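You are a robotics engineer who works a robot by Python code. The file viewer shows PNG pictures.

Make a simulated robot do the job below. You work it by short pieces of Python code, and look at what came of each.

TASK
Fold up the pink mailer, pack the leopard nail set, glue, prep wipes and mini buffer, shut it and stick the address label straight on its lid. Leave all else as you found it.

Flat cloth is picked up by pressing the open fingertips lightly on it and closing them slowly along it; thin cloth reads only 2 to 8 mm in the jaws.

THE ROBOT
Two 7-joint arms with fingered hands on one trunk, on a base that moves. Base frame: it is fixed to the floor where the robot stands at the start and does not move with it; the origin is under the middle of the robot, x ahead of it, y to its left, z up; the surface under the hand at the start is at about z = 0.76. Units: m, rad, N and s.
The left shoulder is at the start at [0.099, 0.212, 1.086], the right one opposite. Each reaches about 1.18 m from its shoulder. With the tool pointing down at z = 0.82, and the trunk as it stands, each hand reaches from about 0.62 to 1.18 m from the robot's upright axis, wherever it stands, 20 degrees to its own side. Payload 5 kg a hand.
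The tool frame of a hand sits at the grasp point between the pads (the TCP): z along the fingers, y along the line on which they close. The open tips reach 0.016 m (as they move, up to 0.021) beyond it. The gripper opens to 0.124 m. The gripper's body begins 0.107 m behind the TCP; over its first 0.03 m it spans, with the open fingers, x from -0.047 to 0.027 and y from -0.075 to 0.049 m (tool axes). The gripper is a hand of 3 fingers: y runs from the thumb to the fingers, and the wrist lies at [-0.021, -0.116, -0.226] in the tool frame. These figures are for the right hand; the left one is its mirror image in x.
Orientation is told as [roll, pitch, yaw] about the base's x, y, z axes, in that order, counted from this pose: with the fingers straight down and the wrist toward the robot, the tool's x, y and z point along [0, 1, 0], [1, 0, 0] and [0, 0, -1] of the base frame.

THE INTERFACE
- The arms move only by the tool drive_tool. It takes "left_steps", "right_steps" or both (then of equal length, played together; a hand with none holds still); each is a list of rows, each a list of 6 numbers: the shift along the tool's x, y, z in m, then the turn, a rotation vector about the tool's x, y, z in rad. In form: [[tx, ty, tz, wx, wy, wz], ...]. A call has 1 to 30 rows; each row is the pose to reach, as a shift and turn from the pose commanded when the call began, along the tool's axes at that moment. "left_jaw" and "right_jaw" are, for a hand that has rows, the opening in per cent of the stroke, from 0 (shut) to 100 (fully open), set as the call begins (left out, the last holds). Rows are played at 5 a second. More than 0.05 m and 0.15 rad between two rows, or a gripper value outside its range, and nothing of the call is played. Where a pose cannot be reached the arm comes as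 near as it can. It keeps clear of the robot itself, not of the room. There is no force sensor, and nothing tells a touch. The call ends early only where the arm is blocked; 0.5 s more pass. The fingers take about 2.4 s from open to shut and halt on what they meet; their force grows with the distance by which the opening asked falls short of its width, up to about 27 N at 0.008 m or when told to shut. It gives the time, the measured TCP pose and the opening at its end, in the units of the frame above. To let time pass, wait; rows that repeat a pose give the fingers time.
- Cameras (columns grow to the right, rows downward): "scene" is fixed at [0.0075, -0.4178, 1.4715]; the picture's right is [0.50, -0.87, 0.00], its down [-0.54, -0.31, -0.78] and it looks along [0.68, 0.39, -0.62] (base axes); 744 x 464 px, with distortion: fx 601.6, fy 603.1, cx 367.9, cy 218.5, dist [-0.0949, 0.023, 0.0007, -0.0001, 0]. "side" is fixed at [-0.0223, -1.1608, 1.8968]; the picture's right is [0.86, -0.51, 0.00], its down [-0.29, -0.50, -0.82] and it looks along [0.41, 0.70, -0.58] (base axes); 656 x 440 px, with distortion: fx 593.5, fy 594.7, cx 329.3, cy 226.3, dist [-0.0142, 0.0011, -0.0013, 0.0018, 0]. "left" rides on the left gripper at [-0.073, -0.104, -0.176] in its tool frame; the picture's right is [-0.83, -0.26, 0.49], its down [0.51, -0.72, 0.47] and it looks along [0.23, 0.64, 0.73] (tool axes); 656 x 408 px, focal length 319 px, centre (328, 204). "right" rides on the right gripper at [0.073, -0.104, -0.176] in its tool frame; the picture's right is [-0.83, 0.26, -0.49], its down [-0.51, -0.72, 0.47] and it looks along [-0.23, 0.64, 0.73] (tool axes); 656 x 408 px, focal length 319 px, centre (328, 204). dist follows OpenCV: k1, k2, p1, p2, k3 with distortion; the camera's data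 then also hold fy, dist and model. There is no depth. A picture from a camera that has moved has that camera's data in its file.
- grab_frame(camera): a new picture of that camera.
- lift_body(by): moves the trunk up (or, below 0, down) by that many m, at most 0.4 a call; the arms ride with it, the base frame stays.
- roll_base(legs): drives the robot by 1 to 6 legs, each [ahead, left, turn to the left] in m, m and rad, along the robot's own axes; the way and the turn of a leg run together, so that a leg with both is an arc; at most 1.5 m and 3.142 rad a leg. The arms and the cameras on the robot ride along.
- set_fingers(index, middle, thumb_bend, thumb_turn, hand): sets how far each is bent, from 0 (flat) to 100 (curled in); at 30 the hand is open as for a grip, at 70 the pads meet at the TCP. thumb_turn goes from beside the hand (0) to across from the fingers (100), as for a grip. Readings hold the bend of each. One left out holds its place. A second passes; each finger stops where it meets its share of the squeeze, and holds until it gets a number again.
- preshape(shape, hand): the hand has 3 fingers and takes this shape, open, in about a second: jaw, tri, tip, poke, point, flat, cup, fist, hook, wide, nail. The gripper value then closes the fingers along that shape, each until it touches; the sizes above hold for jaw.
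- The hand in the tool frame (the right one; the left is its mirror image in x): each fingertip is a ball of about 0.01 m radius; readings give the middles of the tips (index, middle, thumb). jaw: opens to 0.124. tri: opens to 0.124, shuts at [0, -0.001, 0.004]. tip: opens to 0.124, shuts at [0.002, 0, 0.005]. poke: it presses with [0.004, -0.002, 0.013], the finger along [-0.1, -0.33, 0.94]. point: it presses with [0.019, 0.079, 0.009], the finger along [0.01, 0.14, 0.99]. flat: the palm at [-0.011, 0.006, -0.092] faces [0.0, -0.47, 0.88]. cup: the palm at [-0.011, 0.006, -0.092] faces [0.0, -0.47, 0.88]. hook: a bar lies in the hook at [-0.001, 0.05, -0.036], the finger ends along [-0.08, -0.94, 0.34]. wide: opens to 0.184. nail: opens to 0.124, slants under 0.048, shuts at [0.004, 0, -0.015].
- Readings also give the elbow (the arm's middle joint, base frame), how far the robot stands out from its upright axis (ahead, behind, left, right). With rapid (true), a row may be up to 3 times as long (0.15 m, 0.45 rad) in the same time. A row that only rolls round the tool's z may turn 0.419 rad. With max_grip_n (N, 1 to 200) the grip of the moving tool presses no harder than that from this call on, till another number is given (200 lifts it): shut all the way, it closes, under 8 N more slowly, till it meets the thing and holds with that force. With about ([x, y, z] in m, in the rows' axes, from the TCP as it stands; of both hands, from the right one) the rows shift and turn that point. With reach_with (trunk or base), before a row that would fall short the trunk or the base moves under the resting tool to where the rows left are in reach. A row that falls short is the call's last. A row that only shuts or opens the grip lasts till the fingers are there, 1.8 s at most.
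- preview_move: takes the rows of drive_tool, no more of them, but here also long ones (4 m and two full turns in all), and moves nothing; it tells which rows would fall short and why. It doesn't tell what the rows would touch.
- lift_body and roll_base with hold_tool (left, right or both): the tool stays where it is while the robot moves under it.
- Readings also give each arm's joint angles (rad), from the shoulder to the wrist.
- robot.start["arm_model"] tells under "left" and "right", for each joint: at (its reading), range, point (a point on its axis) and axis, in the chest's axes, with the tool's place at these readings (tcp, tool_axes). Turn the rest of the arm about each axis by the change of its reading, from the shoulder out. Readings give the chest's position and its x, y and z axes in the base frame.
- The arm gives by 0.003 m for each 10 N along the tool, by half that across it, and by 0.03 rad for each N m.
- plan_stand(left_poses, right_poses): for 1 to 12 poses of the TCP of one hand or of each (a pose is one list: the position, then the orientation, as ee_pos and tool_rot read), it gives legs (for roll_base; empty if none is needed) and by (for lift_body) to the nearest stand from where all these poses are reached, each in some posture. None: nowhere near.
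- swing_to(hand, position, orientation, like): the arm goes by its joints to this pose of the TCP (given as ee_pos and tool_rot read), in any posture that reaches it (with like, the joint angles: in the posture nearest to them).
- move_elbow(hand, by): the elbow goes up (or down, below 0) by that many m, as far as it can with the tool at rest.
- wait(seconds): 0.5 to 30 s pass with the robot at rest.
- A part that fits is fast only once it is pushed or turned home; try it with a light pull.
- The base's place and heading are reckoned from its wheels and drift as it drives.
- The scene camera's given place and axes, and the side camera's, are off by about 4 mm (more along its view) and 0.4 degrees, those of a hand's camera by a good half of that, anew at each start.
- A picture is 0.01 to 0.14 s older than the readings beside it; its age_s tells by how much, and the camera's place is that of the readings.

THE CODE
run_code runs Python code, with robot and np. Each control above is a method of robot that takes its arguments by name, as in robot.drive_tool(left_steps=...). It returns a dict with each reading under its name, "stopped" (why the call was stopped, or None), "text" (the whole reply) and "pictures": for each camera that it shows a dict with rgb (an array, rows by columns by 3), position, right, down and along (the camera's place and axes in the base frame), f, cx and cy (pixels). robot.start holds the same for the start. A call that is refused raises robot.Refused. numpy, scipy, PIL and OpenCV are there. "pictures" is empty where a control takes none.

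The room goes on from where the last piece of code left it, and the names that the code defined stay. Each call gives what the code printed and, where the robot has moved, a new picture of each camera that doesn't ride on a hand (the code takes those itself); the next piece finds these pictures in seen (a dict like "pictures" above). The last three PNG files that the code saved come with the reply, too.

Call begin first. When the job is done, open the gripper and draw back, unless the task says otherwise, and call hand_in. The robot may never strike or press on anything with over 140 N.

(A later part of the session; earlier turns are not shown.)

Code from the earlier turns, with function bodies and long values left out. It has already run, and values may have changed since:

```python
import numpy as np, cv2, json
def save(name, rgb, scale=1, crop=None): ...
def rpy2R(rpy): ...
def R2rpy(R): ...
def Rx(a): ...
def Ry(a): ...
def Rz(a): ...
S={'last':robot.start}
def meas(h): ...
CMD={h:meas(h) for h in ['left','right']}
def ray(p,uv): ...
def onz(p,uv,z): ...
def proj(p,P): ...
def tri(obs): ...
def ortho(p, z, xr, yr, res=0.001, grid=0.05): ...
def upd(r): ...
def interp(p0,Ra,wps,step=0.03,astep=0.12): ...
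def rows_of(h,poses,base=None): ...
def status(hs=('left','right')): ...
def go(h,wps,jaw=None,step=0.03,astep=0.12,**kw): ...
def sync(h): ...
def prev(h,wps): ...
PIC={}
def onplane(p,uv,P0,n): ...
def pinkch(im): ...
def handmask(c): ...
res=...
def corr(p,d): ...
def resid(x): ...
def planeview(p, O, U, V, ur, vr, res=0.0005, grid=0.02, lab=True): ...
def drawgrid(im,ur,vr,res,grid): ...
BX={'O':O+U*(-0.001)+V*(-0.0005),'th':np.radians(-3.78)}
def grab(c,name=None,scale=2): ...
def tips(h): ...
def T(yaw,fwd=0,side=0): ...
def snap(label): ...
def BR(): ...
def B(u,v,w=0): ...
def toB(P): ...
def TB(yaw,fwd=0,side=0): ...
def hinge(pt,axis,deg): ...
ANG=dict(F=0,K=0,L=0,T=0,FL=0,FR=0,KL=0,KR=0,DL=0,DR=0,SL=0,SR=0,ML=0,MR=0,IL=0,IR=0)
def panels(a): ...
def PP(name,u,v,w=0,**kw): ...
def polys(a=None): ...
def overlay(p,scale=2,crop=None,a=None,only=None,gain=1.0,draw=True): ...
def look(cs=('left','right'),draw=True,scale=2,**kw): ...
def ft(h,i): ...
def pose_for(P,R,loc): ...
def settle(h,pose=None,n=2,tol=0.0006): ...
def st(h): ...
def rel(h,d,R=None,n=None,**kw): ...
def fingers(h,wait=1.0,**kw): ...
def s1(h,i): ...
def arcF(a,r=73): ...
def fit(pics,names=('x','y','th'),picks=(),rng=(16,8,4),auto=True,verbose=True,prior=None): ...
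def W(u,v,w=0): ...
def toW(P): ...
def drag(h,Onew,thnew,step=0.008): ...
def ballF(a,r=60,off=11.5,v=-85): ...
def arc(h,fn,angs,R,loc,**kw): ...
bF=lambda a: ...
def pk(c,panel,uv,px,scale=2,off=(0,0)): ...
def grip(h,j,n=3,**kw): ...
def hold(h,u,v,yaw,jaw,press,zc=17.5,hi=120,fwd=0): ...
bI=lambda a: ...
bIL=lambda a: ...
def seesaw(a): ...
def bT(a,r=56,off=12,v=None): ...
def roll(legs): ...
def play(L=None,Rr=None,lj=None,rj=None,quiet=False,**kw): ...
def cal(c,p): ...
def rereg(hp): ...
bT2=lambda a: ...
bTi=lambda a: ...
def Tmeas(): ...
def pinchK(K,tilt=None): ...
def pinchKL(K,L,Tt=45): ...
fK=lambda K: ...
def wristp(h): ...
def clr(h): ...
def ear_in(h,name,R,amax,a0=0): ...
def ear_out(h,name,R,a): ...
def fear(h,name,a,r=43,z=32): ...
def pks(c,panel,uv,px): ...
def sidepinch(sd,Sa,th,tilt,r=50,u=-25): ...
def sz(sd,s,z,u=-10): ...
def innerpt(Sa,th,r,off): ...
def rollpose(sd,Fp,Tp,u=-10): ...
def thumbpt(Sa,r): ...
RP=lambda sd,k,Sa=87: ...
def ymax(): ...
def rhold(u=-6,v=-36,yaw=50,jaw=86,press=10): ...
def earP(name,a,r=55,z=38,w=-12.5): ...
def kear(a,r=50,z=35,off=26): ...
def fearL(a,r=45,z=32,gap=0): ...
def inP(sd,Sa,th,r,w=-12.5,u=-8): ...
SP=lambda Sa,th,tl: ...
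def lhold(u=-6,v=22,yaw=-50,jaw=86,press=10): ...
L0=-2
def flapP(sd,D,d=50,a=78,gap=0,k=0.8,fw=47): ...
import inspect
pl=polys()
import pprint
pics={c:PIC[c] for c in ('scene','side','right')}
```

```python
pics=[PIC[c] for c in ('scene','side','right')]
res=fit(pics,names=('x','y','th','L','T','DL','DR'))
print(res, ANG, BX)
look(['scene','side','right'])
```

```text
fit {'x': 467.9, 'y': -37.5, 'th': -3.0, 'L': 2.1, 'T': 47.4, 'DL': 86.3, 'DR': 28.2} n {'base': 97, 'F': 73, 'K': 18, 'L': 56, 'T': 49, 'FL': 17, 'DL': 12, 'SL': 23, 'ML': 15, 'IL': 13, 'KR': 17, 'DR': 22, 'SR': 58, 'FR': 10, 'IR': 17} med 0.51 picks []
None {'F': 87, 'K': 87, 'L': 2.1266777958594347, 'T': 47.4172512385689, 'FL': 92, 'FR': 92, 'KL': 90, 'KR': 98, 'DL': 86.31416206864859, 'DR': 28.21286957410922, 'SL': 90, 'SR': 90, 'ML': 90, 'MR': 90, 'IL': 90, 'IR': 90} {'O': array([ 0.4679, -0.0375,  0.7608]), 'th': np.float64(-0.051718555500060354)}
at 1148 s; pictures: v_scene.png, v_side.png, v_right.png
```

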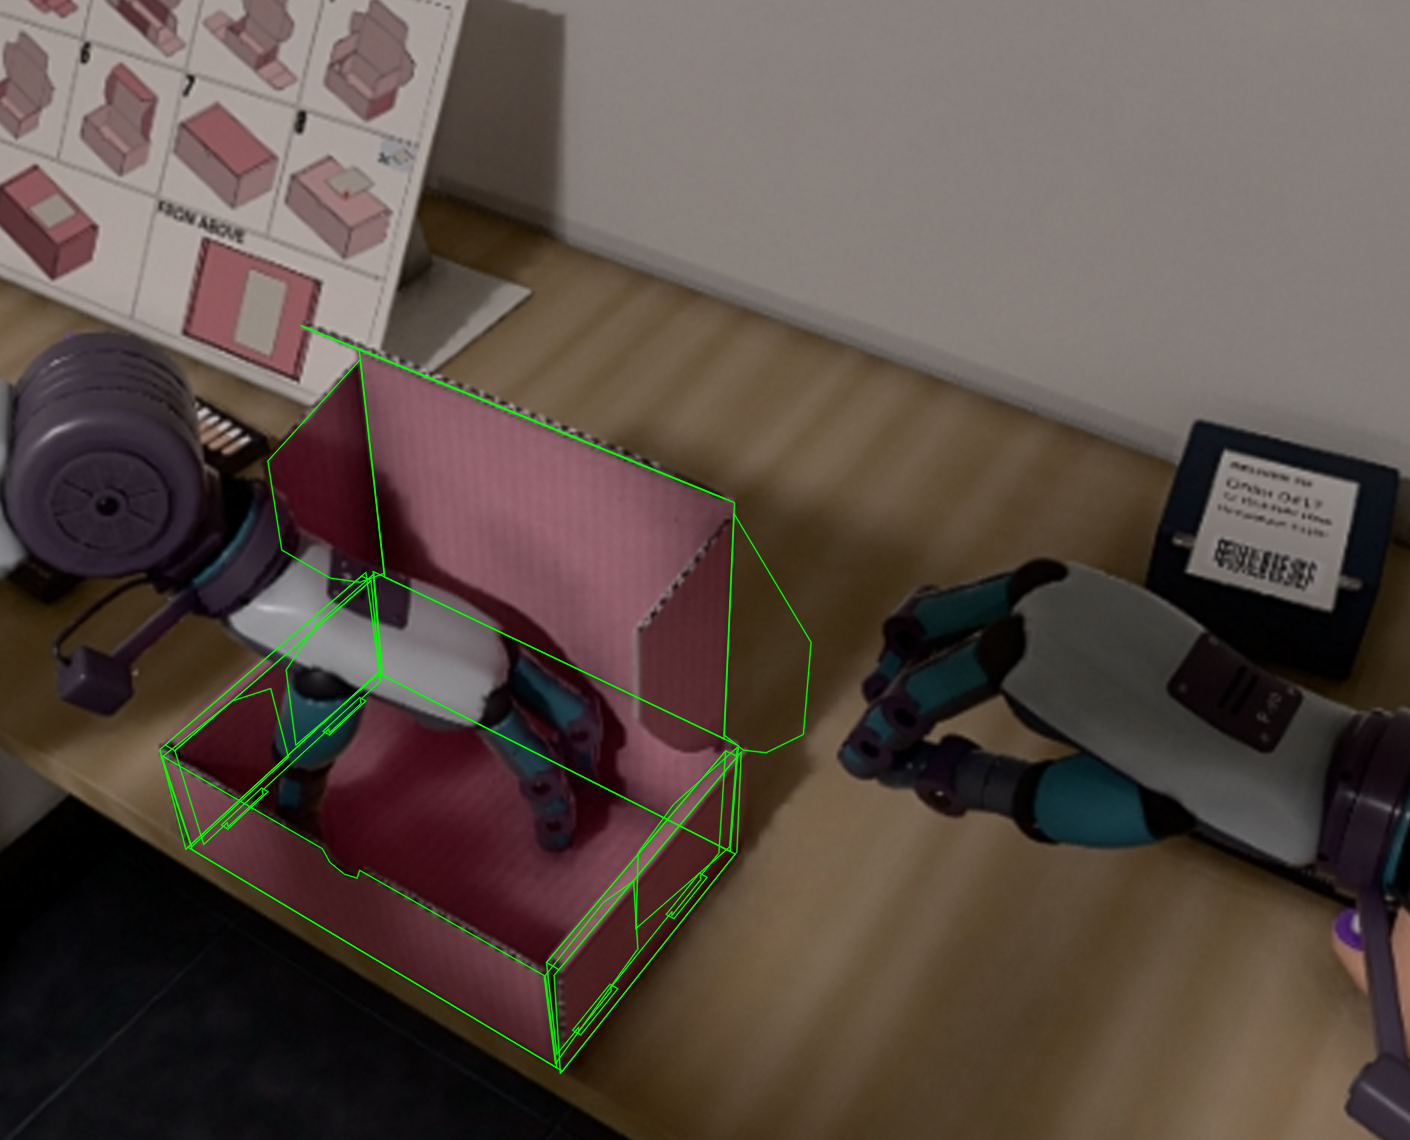

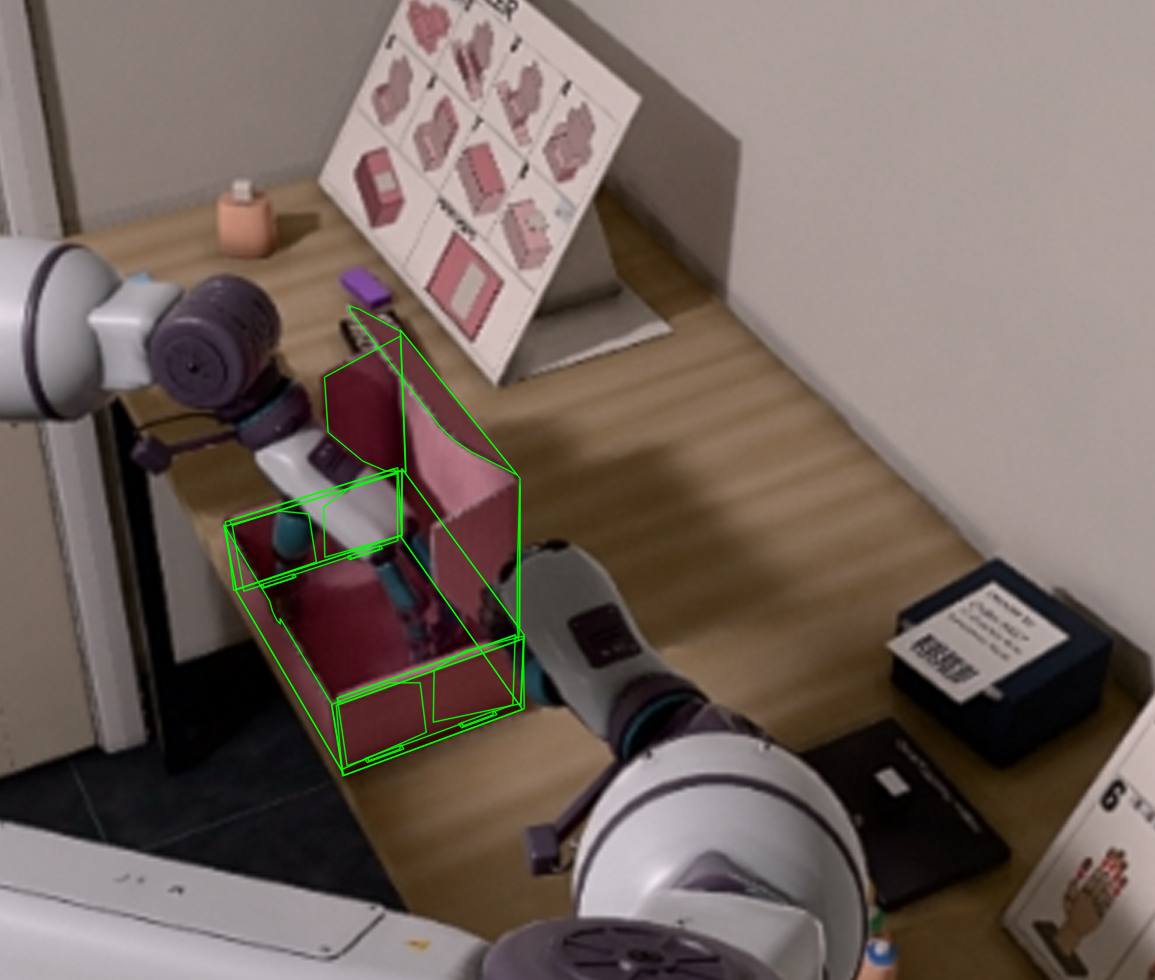

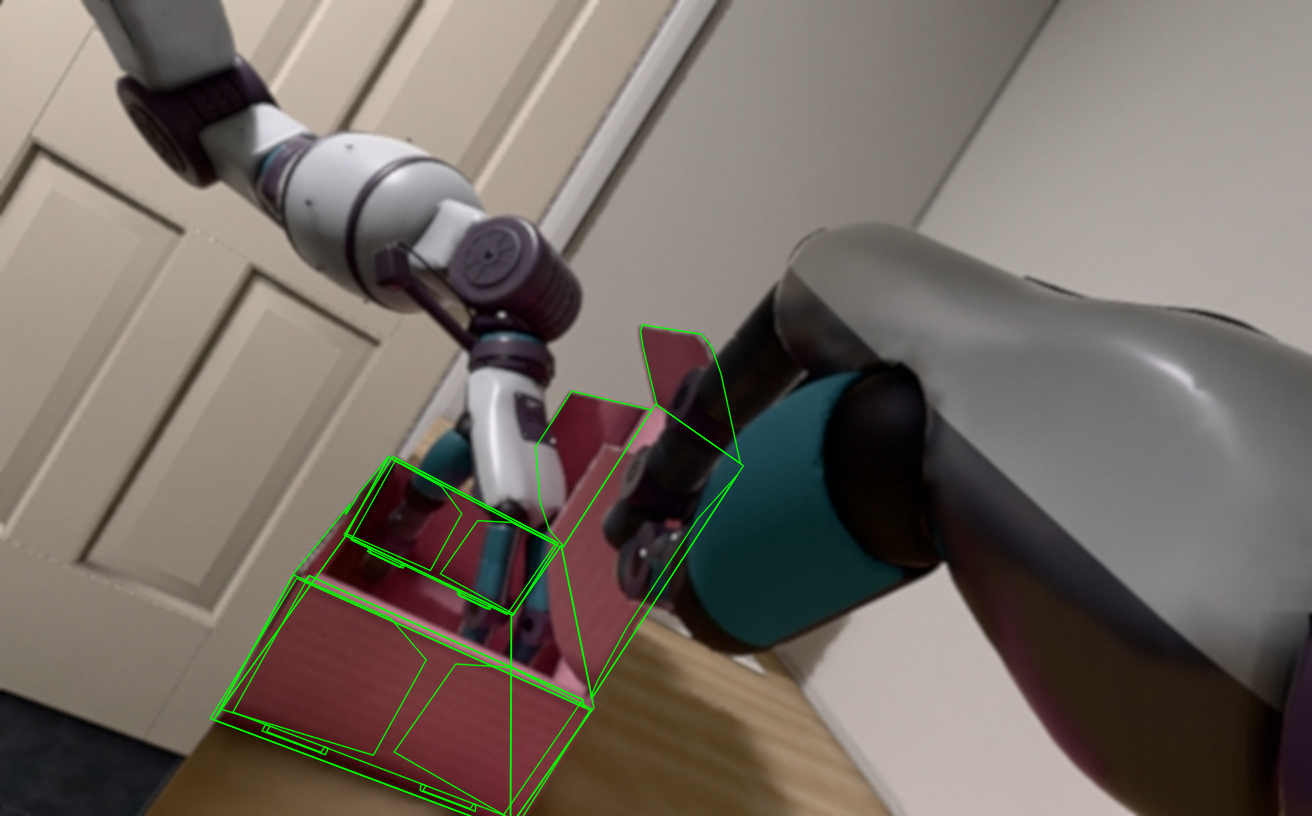

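```python
def px2raw(c,px):
    px=np.array(px,float)
    if c=='scene': return (px+0.5)/3-0.5+np.array([150,60])
    if c=='side': return (px+0.5)/3.5-0.5+np.array([170,120])
    return (px+0.5)/2-0.5
def angfit(name,panel,idx,obs,rng=range(40,140)):
    out=[]
    for c,px in obs:
        best=min(((np.linalg.norm(np.ravel(proj(PIC[c],polys(dict(ANG,**{name:a}))[panel][idx]))[:2]-px2raw(c,px)),a) for a in rng))
        out.append((c,best[1],round(best[0],2)))
    return out
print(angfit('DR','DR',4,[('scene',(640,627)),('side',(433,527)),('right',(604,447))]))
print(angfit('DR','DR',3,[('scene',(641,719))]))
print(angfit('DL','DL',4,[('scene',(268,463)),('side',(323,378)),('right',(572,393))]))
```

```text
[('scene', 96, np.float64(1.24)), ('side', 98, np.float64(0.31)), ('right', 96, np.float64(2.36))]
[('scene', 95, np.float64(1.47))]
[('scene', 87, np.float64(0.66)), ('side', 87, np.float64(0.45)), ('right', 96, np.float64(0.39))]
at 1148 s; pictures: none, as the robot has not moved
```

```python
ANG['DR']=96; ANG['DL']=87
print(W(0,0,0), W(100,0,0), toW(BX['O']))
d=W(100,0,0)-W(0,0,0); thW=np.degrees(np.arctan2(d[1],d[0])); print('table yaw',thW)
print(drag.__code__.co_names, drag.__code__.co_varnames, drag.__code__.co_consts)
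print(ymax(), clr('left'))
```

```text
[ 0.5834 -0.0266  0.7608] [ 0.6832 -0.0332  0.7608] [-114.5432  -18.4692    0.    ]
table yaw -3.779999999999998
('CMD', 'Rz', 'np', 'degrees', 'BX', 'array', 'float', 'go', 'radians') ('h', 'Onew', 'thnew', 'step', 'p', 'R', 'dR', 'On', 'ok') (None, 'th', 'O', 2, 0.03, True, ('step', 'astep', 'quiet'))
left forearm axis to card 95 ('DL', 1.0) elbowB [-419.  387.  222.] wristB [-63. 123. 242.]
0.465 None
at 1148 s; pictures: none, as the robot has not moved
```

```python
On=W(-60,-18,0)
drag('left',On,-3.5)
st('left')
look(['scene','side','right'])
```

```text
left tcpB [-5.2 18.5 16.2] err [ 1.6 -1.5  8.7] ang [-0.6 -0.5 -0.2] tipsB [[26.2, -35.9, 11.3], [44.6, -21.1, 12.6], [-46.6, 68.7, 12.4]] loc [[-9.4, 62.0, 5.7], [14.2, 61.9, 4.4], [-1.2, -65.1, 3.0]]
at 1150 s; pictures: scene, side, v_scene.png, v_side.png, v_right.png
```

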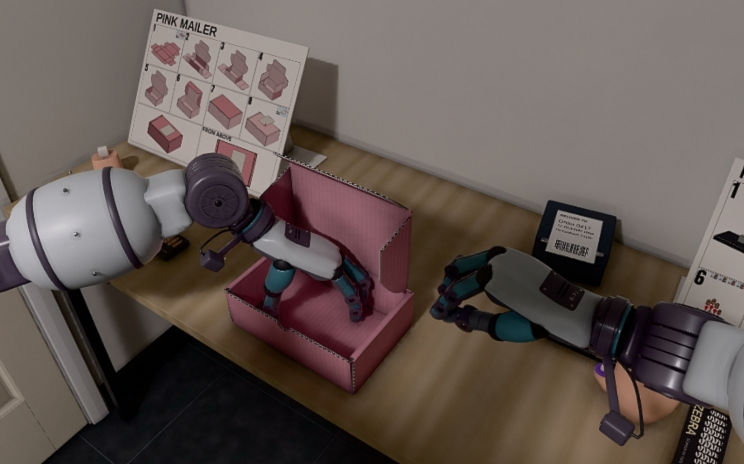

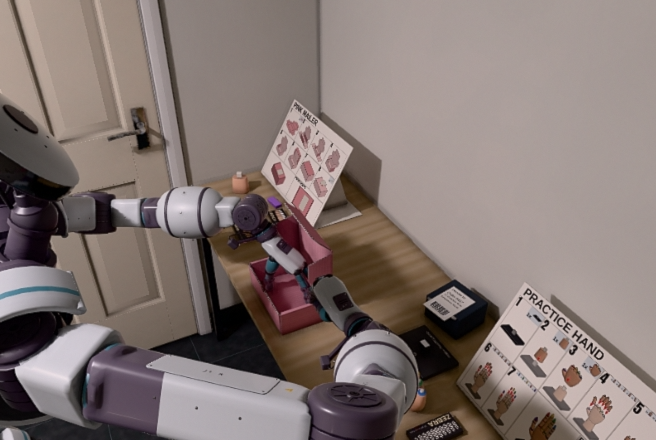

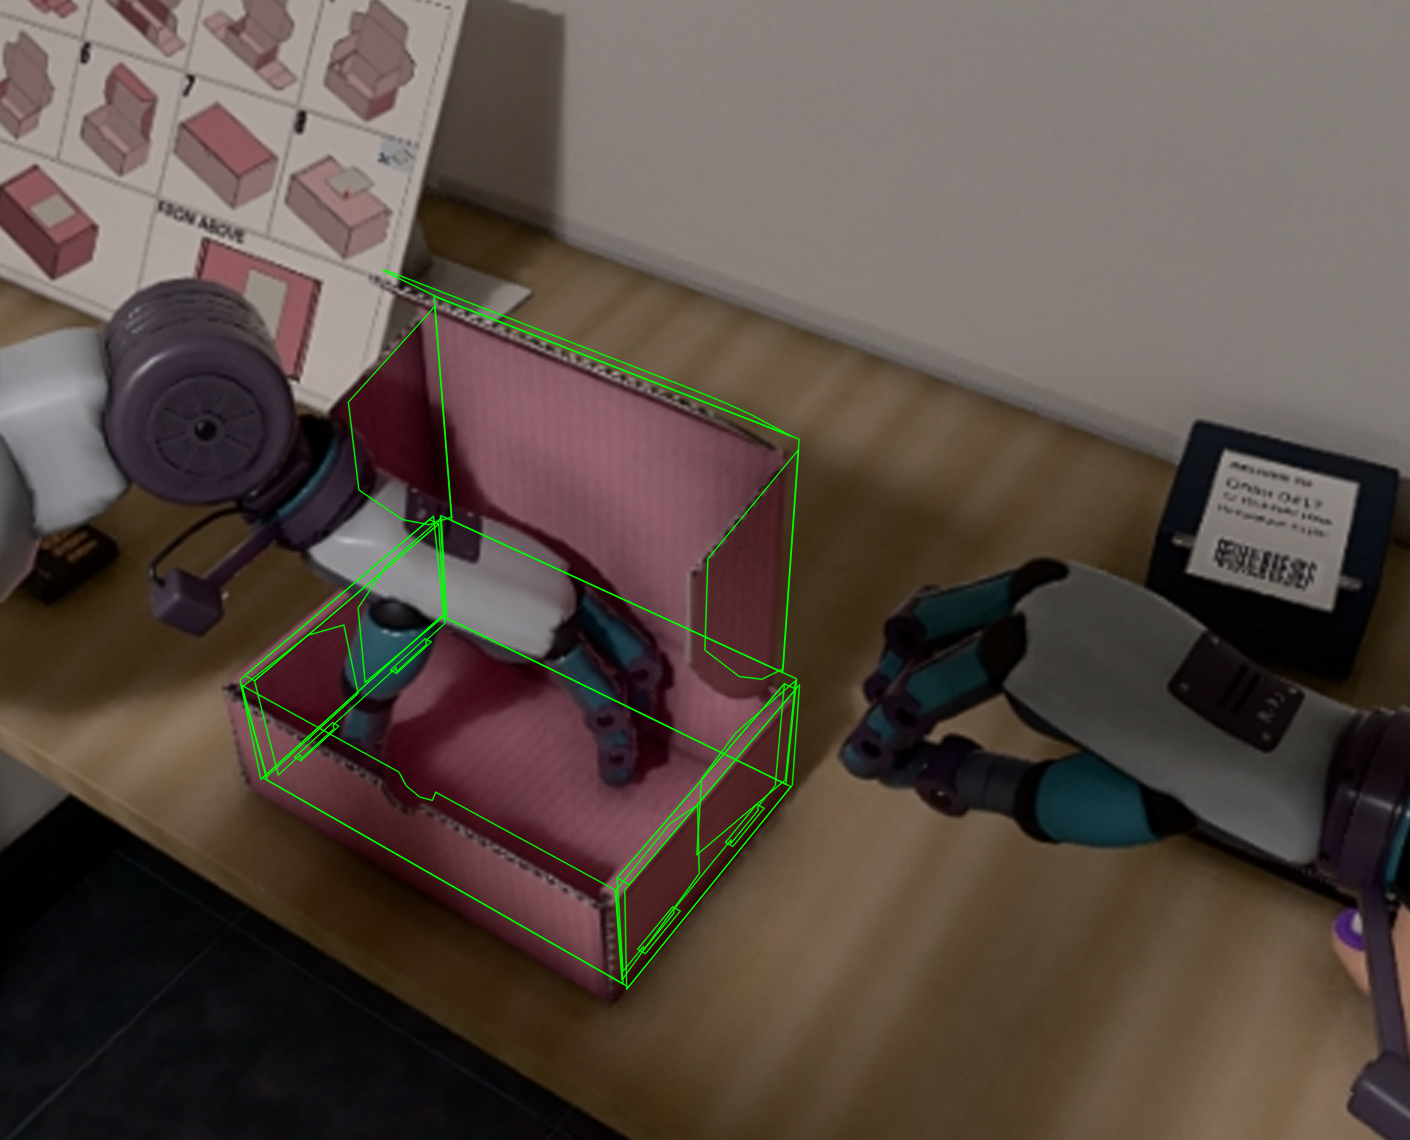

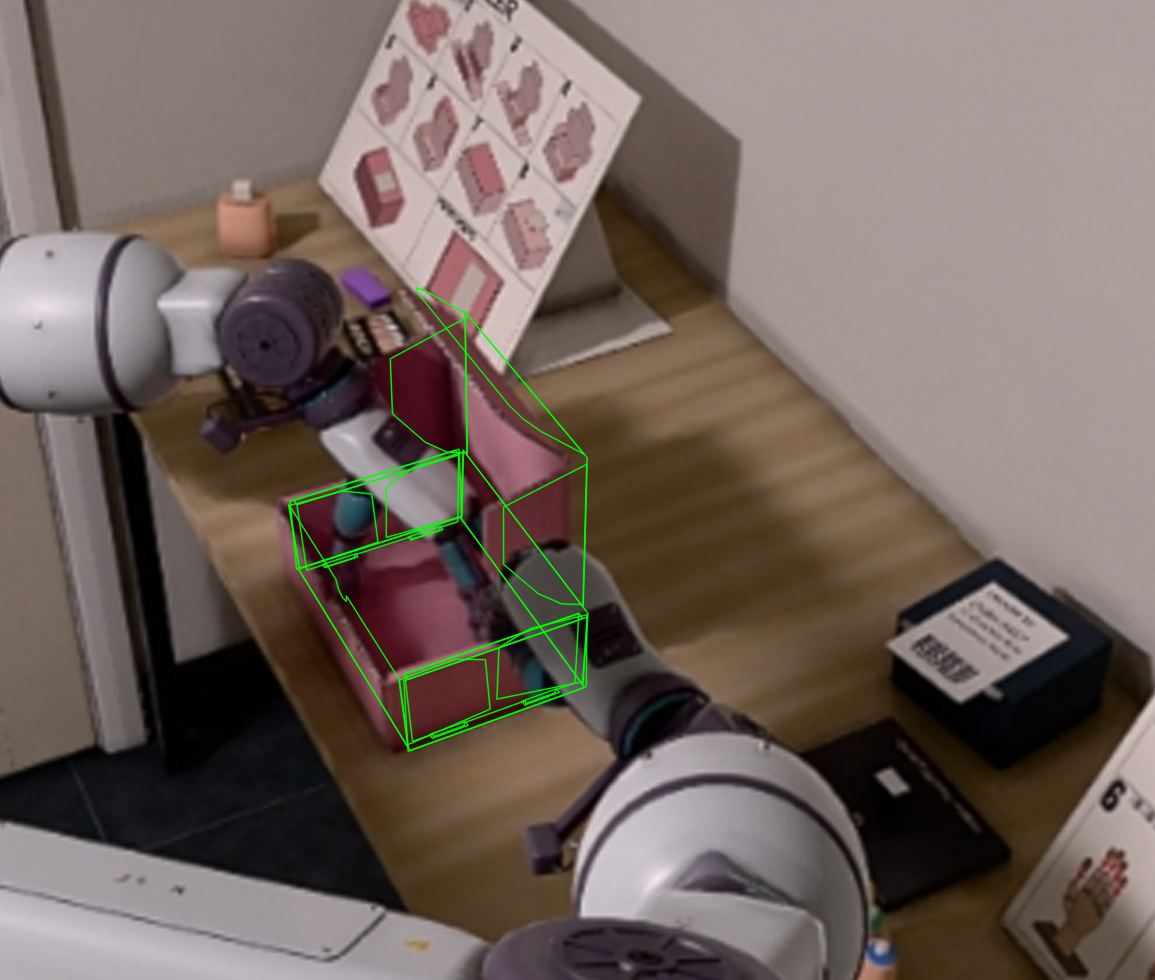

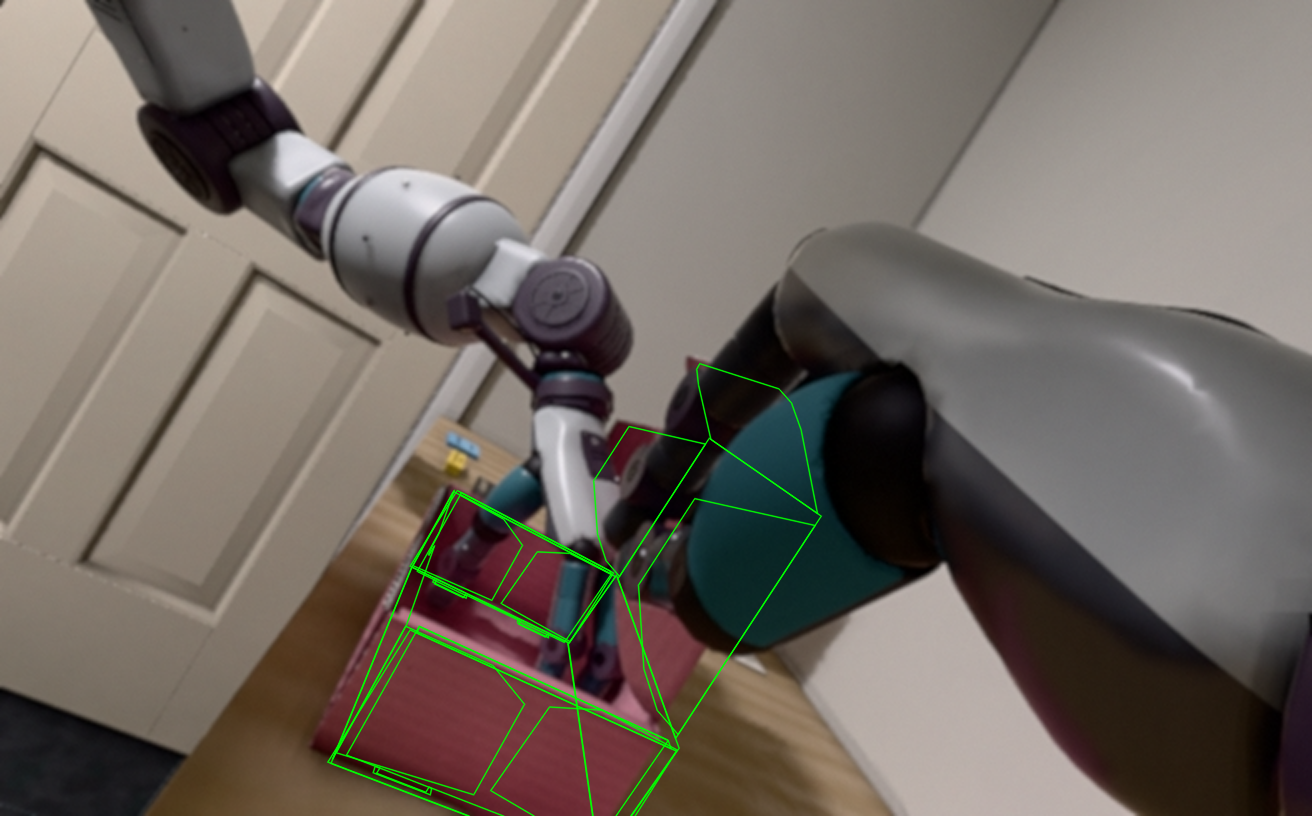

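```python
BX['O']=BX['O']+np.array([-0.012,0.001,0])
fit([PIC[c] for c in ('scene','side','right')],names=('x','y','th','L'))
st('left')
rel('left',(-4,0,25),step=0.008)
grip('left',40)
p,R=CMD['left']
go('left',[(B(-25,28,65),R),(B(-30,28,110),R)],step=0.02)
st('left'); print(ymax())
look(['scene','side','left'])
```

```text
fit {'x': 509.7, 'y': -40.5, 'th': -4.2, 'L': 1.6} n {'base': 101, 'F': 100, 'K': 16, 'L': 52, 'T': 32, 'FL': 15, 'DL': 2, 'SL': 27, 'ML': 20, 'IL': 14, 'KR': 13, 'DR': 31, 'SR': 52, 'IR': 18, 'FR': 17} med 0.64 picks []
left tcpB [ 7.2 19.2 16.2] err [ 1.6 -1.5  8.7] ang [-0.6 -0.5 -0.2] tipsB [[39.2, -34.8, 11.3], [57.4, -19.8, 12.6], [-34.8, 68.9, 12.4]] loc [[-9.4, 62.0, 5.7], [14.2, 61.9, 4.4], [-1.2, -65.1, 3.0]]
left gap 0.0459 loc [[-8.9, 34.3, 5.8], [14.3, 34.4, 4.6], [1.4, -34.9, 4.1]]
left pos [ 0.4831 -0.0111  0.873 ] rpy [ -0.2   0.2 -54.9] err mm [ 1.3 -0.8  2.2] ang [ 0.   0.2 -0.2] gap 0.0461 q [1.103, 0.942, -0.691, 2.007, 1.251, -1.173, -0.195]
left tcpB [-28.6  27.3 112.2] err [ 1.4 -0.7  2.2] ang [ 0.   0.2 -0.2] tipsB [[-13.8, -4.8, 106.3], [4.2, 9.8, 107.5], [-49.7, 55.2, 108.2]] loc [[-8.9, 34.3, 5.8], [14.3, 34.4, 4.6], [1.4, -34.9, 4.1]]
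0.47
at 1155 s; pictures: scene, side, v_scene.png, v_side.png, v_left.png
```

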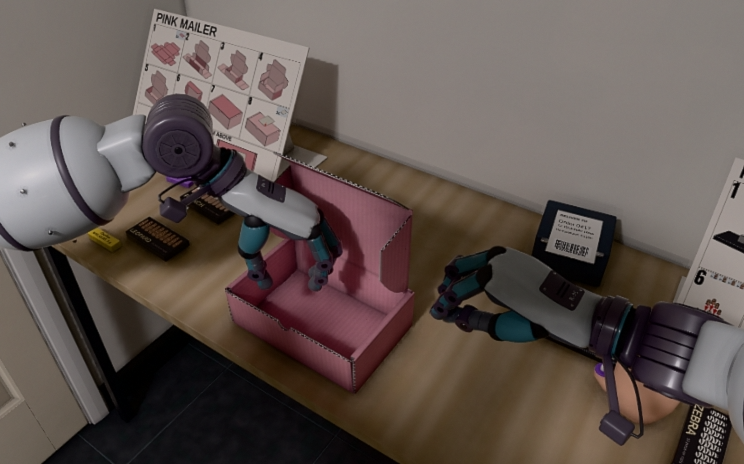

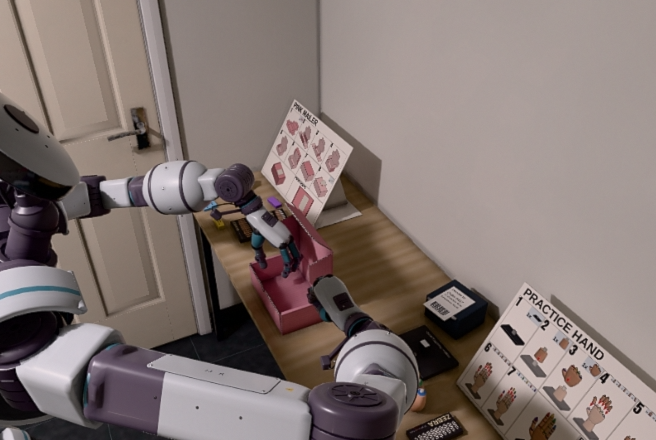

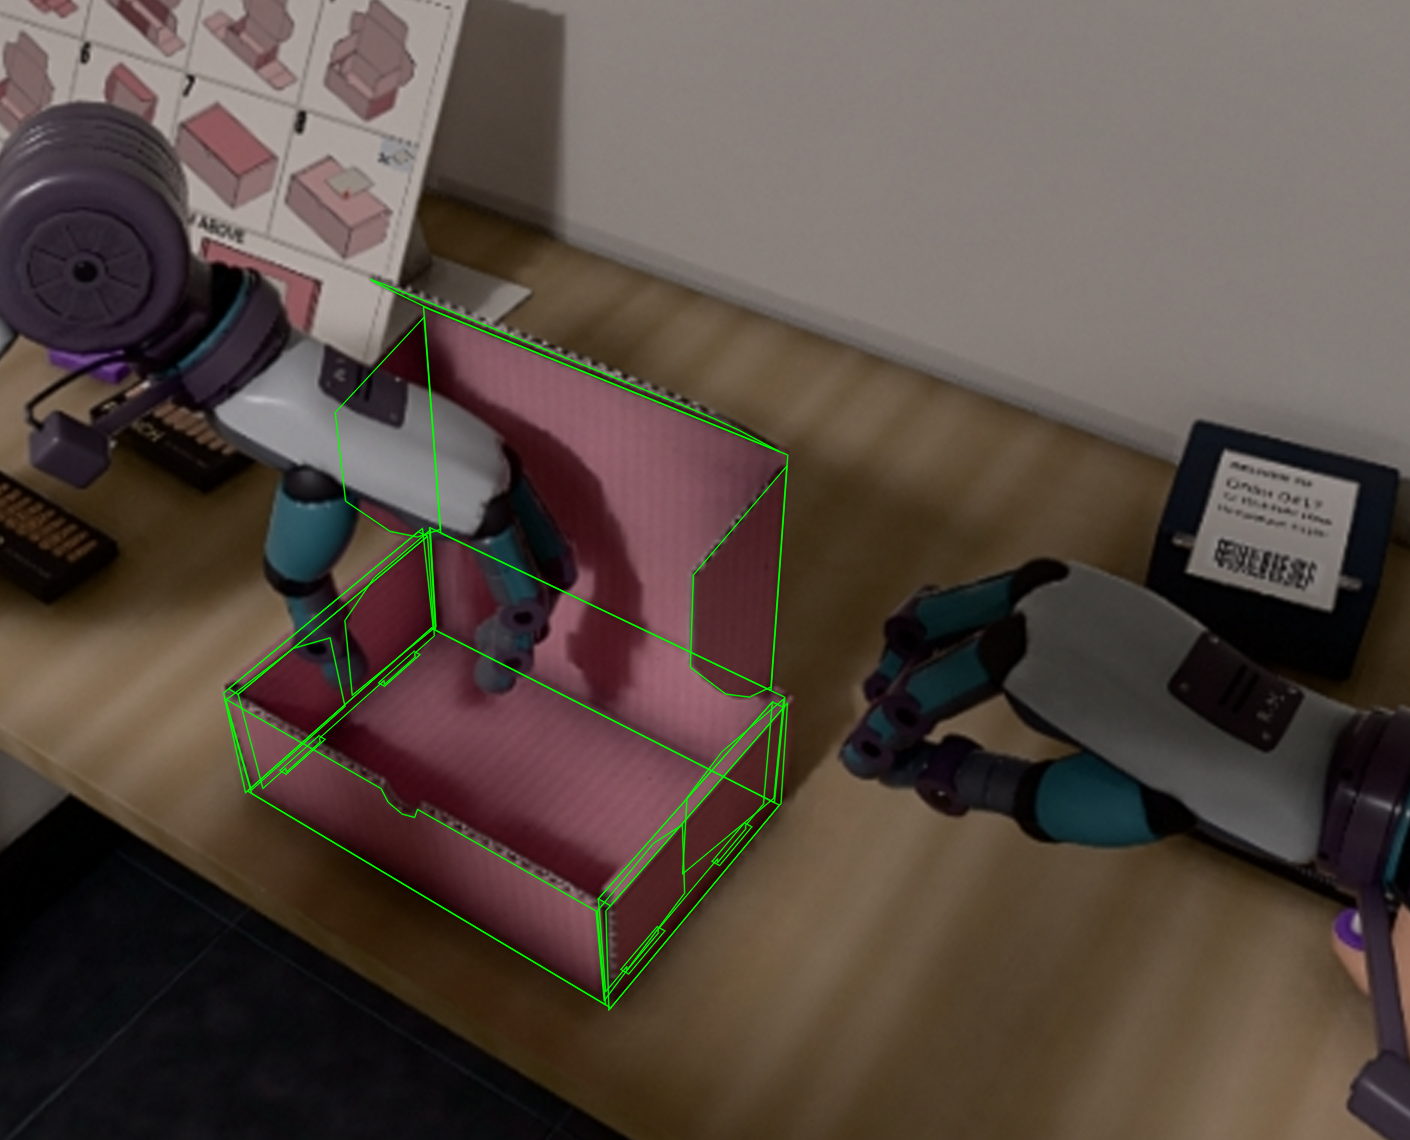

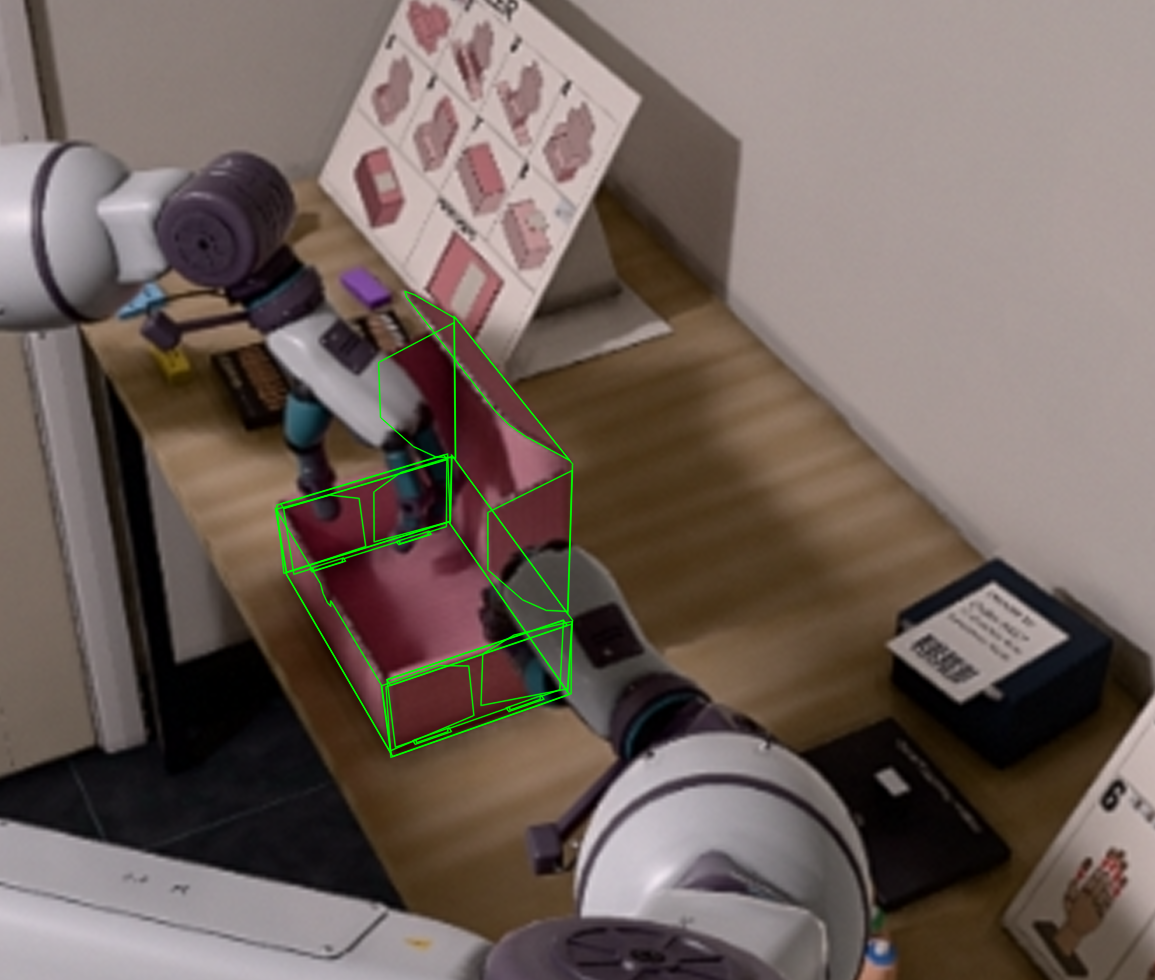

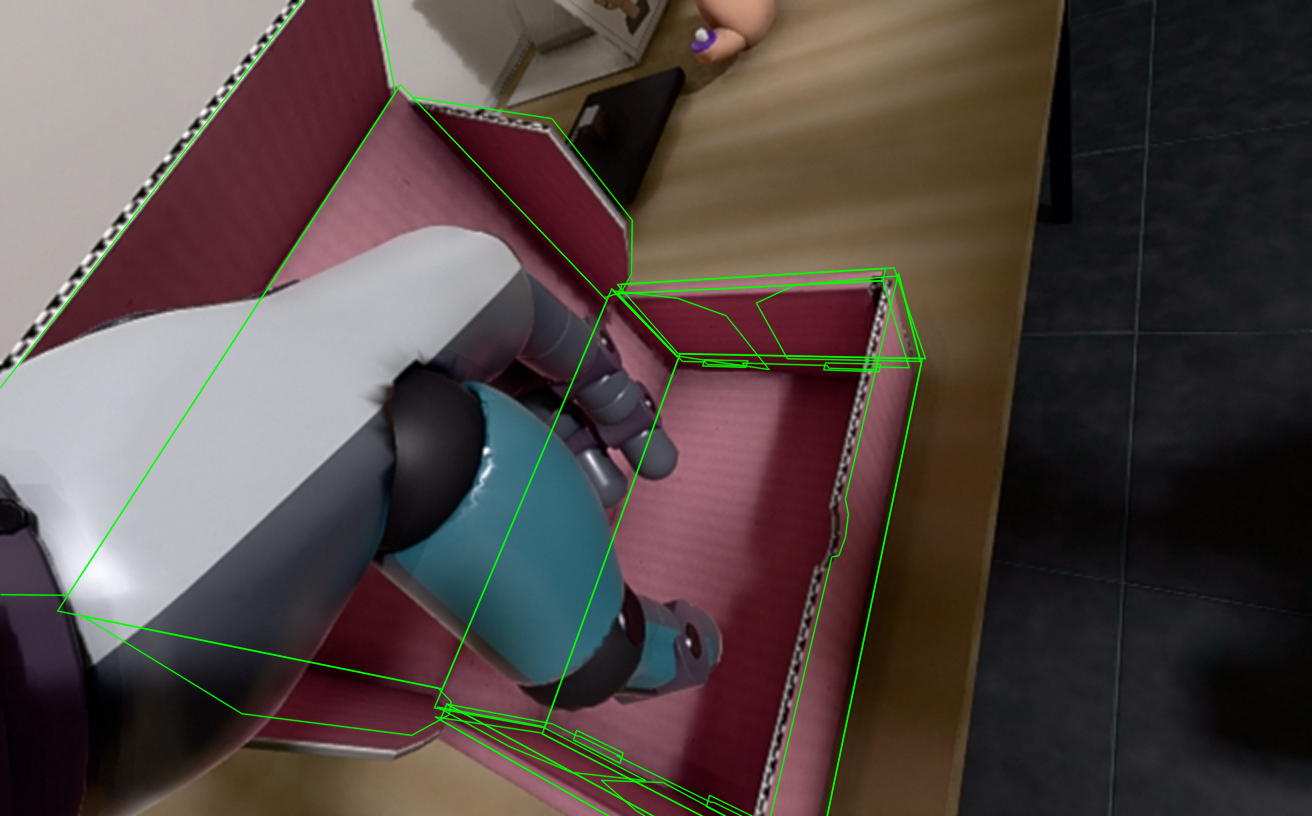

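```python
p,R=CMD['left']
wps=[(B(-70,35,130),R),(np.array([0.43,0.10,0.91]),T(-30)),(np.array([0.43,0.20,0.92]),T(-5)),(np.array([0.44,0.32,0.93]),T(15))]
print(prev('left',wps))
for w in wps:
    go('left',w,step=0.03); print(ymax(), np.round(S['last']['left']['elbow'],3) if 'left' in S['last'] else '')
    if ymax()>0.58: break
st('left')
look(['left'],draw=False)
```

```text
every row is in reach
left fingertips at the last pose, as now bent (base frame): [[0.478, 0.32, 0.927], [0.471, 0.343, 0.927], [0.408, 0.312, 0.928]]
left pos [ 0.442  -0.0016  0.892 ] rpy [ -0.2   0.2 -54.9] err mm [-0.4 -1.2  1.2] ang [ 0.   0.2 -0.2] gap 0.0461 q [1.058, 1.026, -0.653, 2.117, 1.278, -1.162, -0.148]
0.493 
left pos [0.4335 0.0982 0.9103] rpy [ -0.3   0.1 -30.2] err mm [ 3.5 -1.8  0.3] ang [-0.2  0.2 -0.2] gap 0.0461 q [0.894, 1.258, -0.518, 2.194, 1.145, -1.04, 0.251]
0.542 
left pos [0.4322 0.1995 0.9229] rpy [ 0.   0.  -5.2] err mm [ 2.2 -0.5  2.9] ang [ 0.   0.  -0.2] gap 0.0461 q [0.773, 1.482, -0.456, 2.206, 0.997, -0.97, 0.721]
0.559 
left pos [0.4423 0.3204 0.9332] rpy [ 0.1  0.1 14.6] err mm [2.3 0.4 3.2] ang [ 0.1  0.1 -0.4] gap 0.0461 q [0.726, 1.653, -0.475, 2.084, 0.984, -0.902, 0.986]
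0.559 
left tcpB [-93.5 355.  172.4] err [2.3 0.6 3.2] ang [ 0.1  0.1 -0.4] tipsB [[-58.1, 357.6, 166.5], [-65.7, 380.2, 167.5], [-127.0, 345.1, 168.4]] loc [[-8.9, 34.3, 5.8], [14.9, 34.4, 4.9], [1.4, -34.9, 4.1]]
at 1160 s; pictures: scene, side, v_left.png
```

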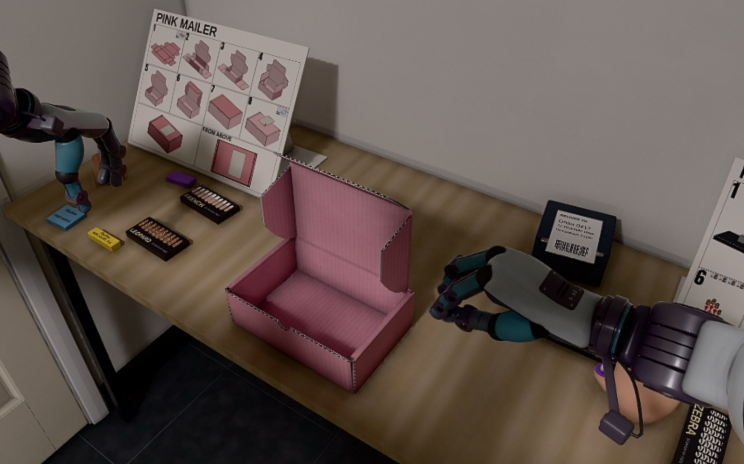

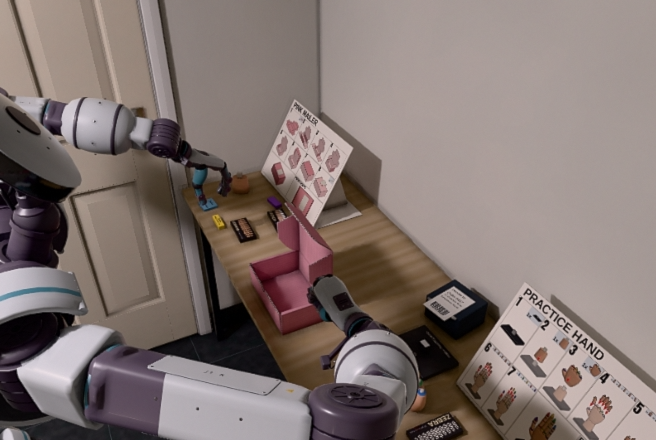

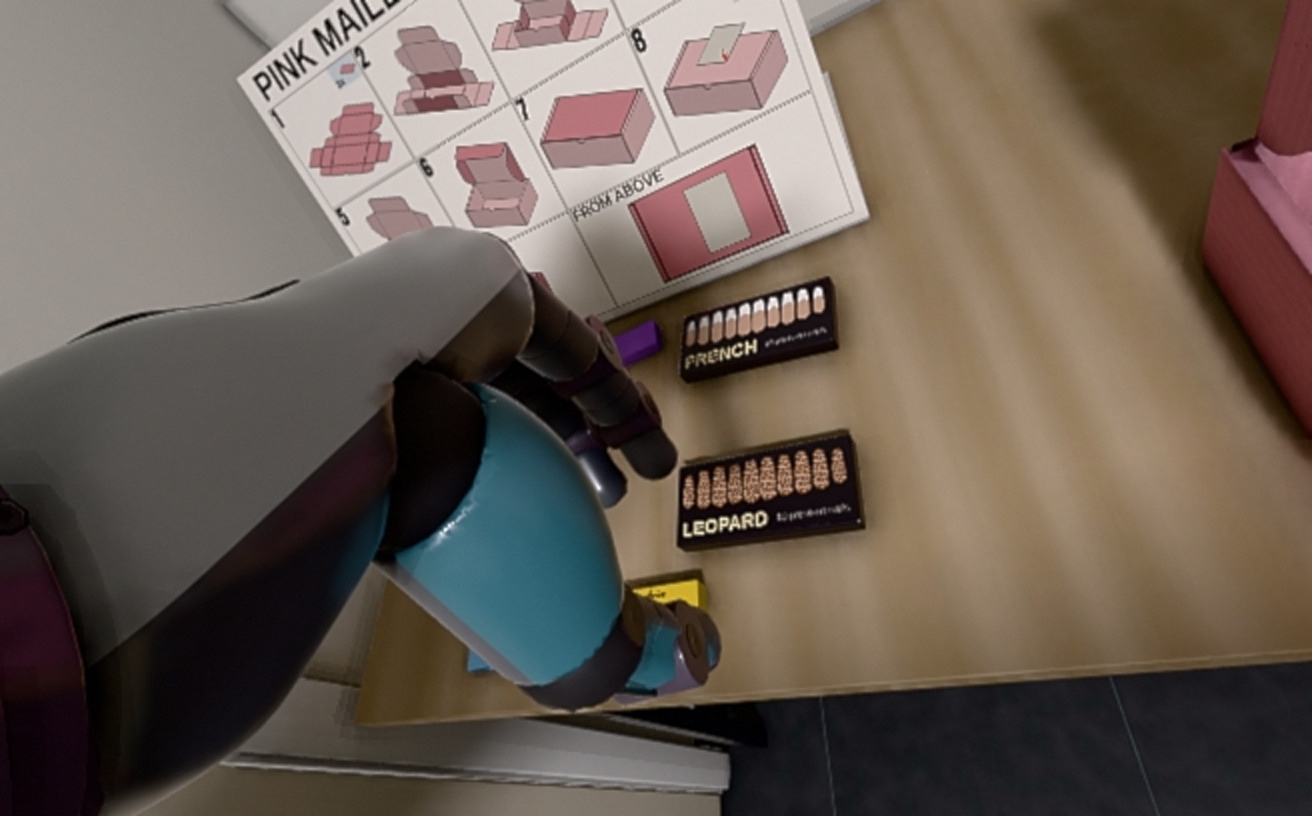

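```python
PL1=PIC['left']; grab('scene'); PS1=PIC['scene']
save('a.png',PL1['rgb'],6,(320,190,460,300))
save('b.png',PS1['rgb'],7,(30,150,250,280))
save('c.png',PL1['rgb'],6,(220,0,440,160))
```

```text
at 1160 s; pictures: a.png, b.png, c.png
```

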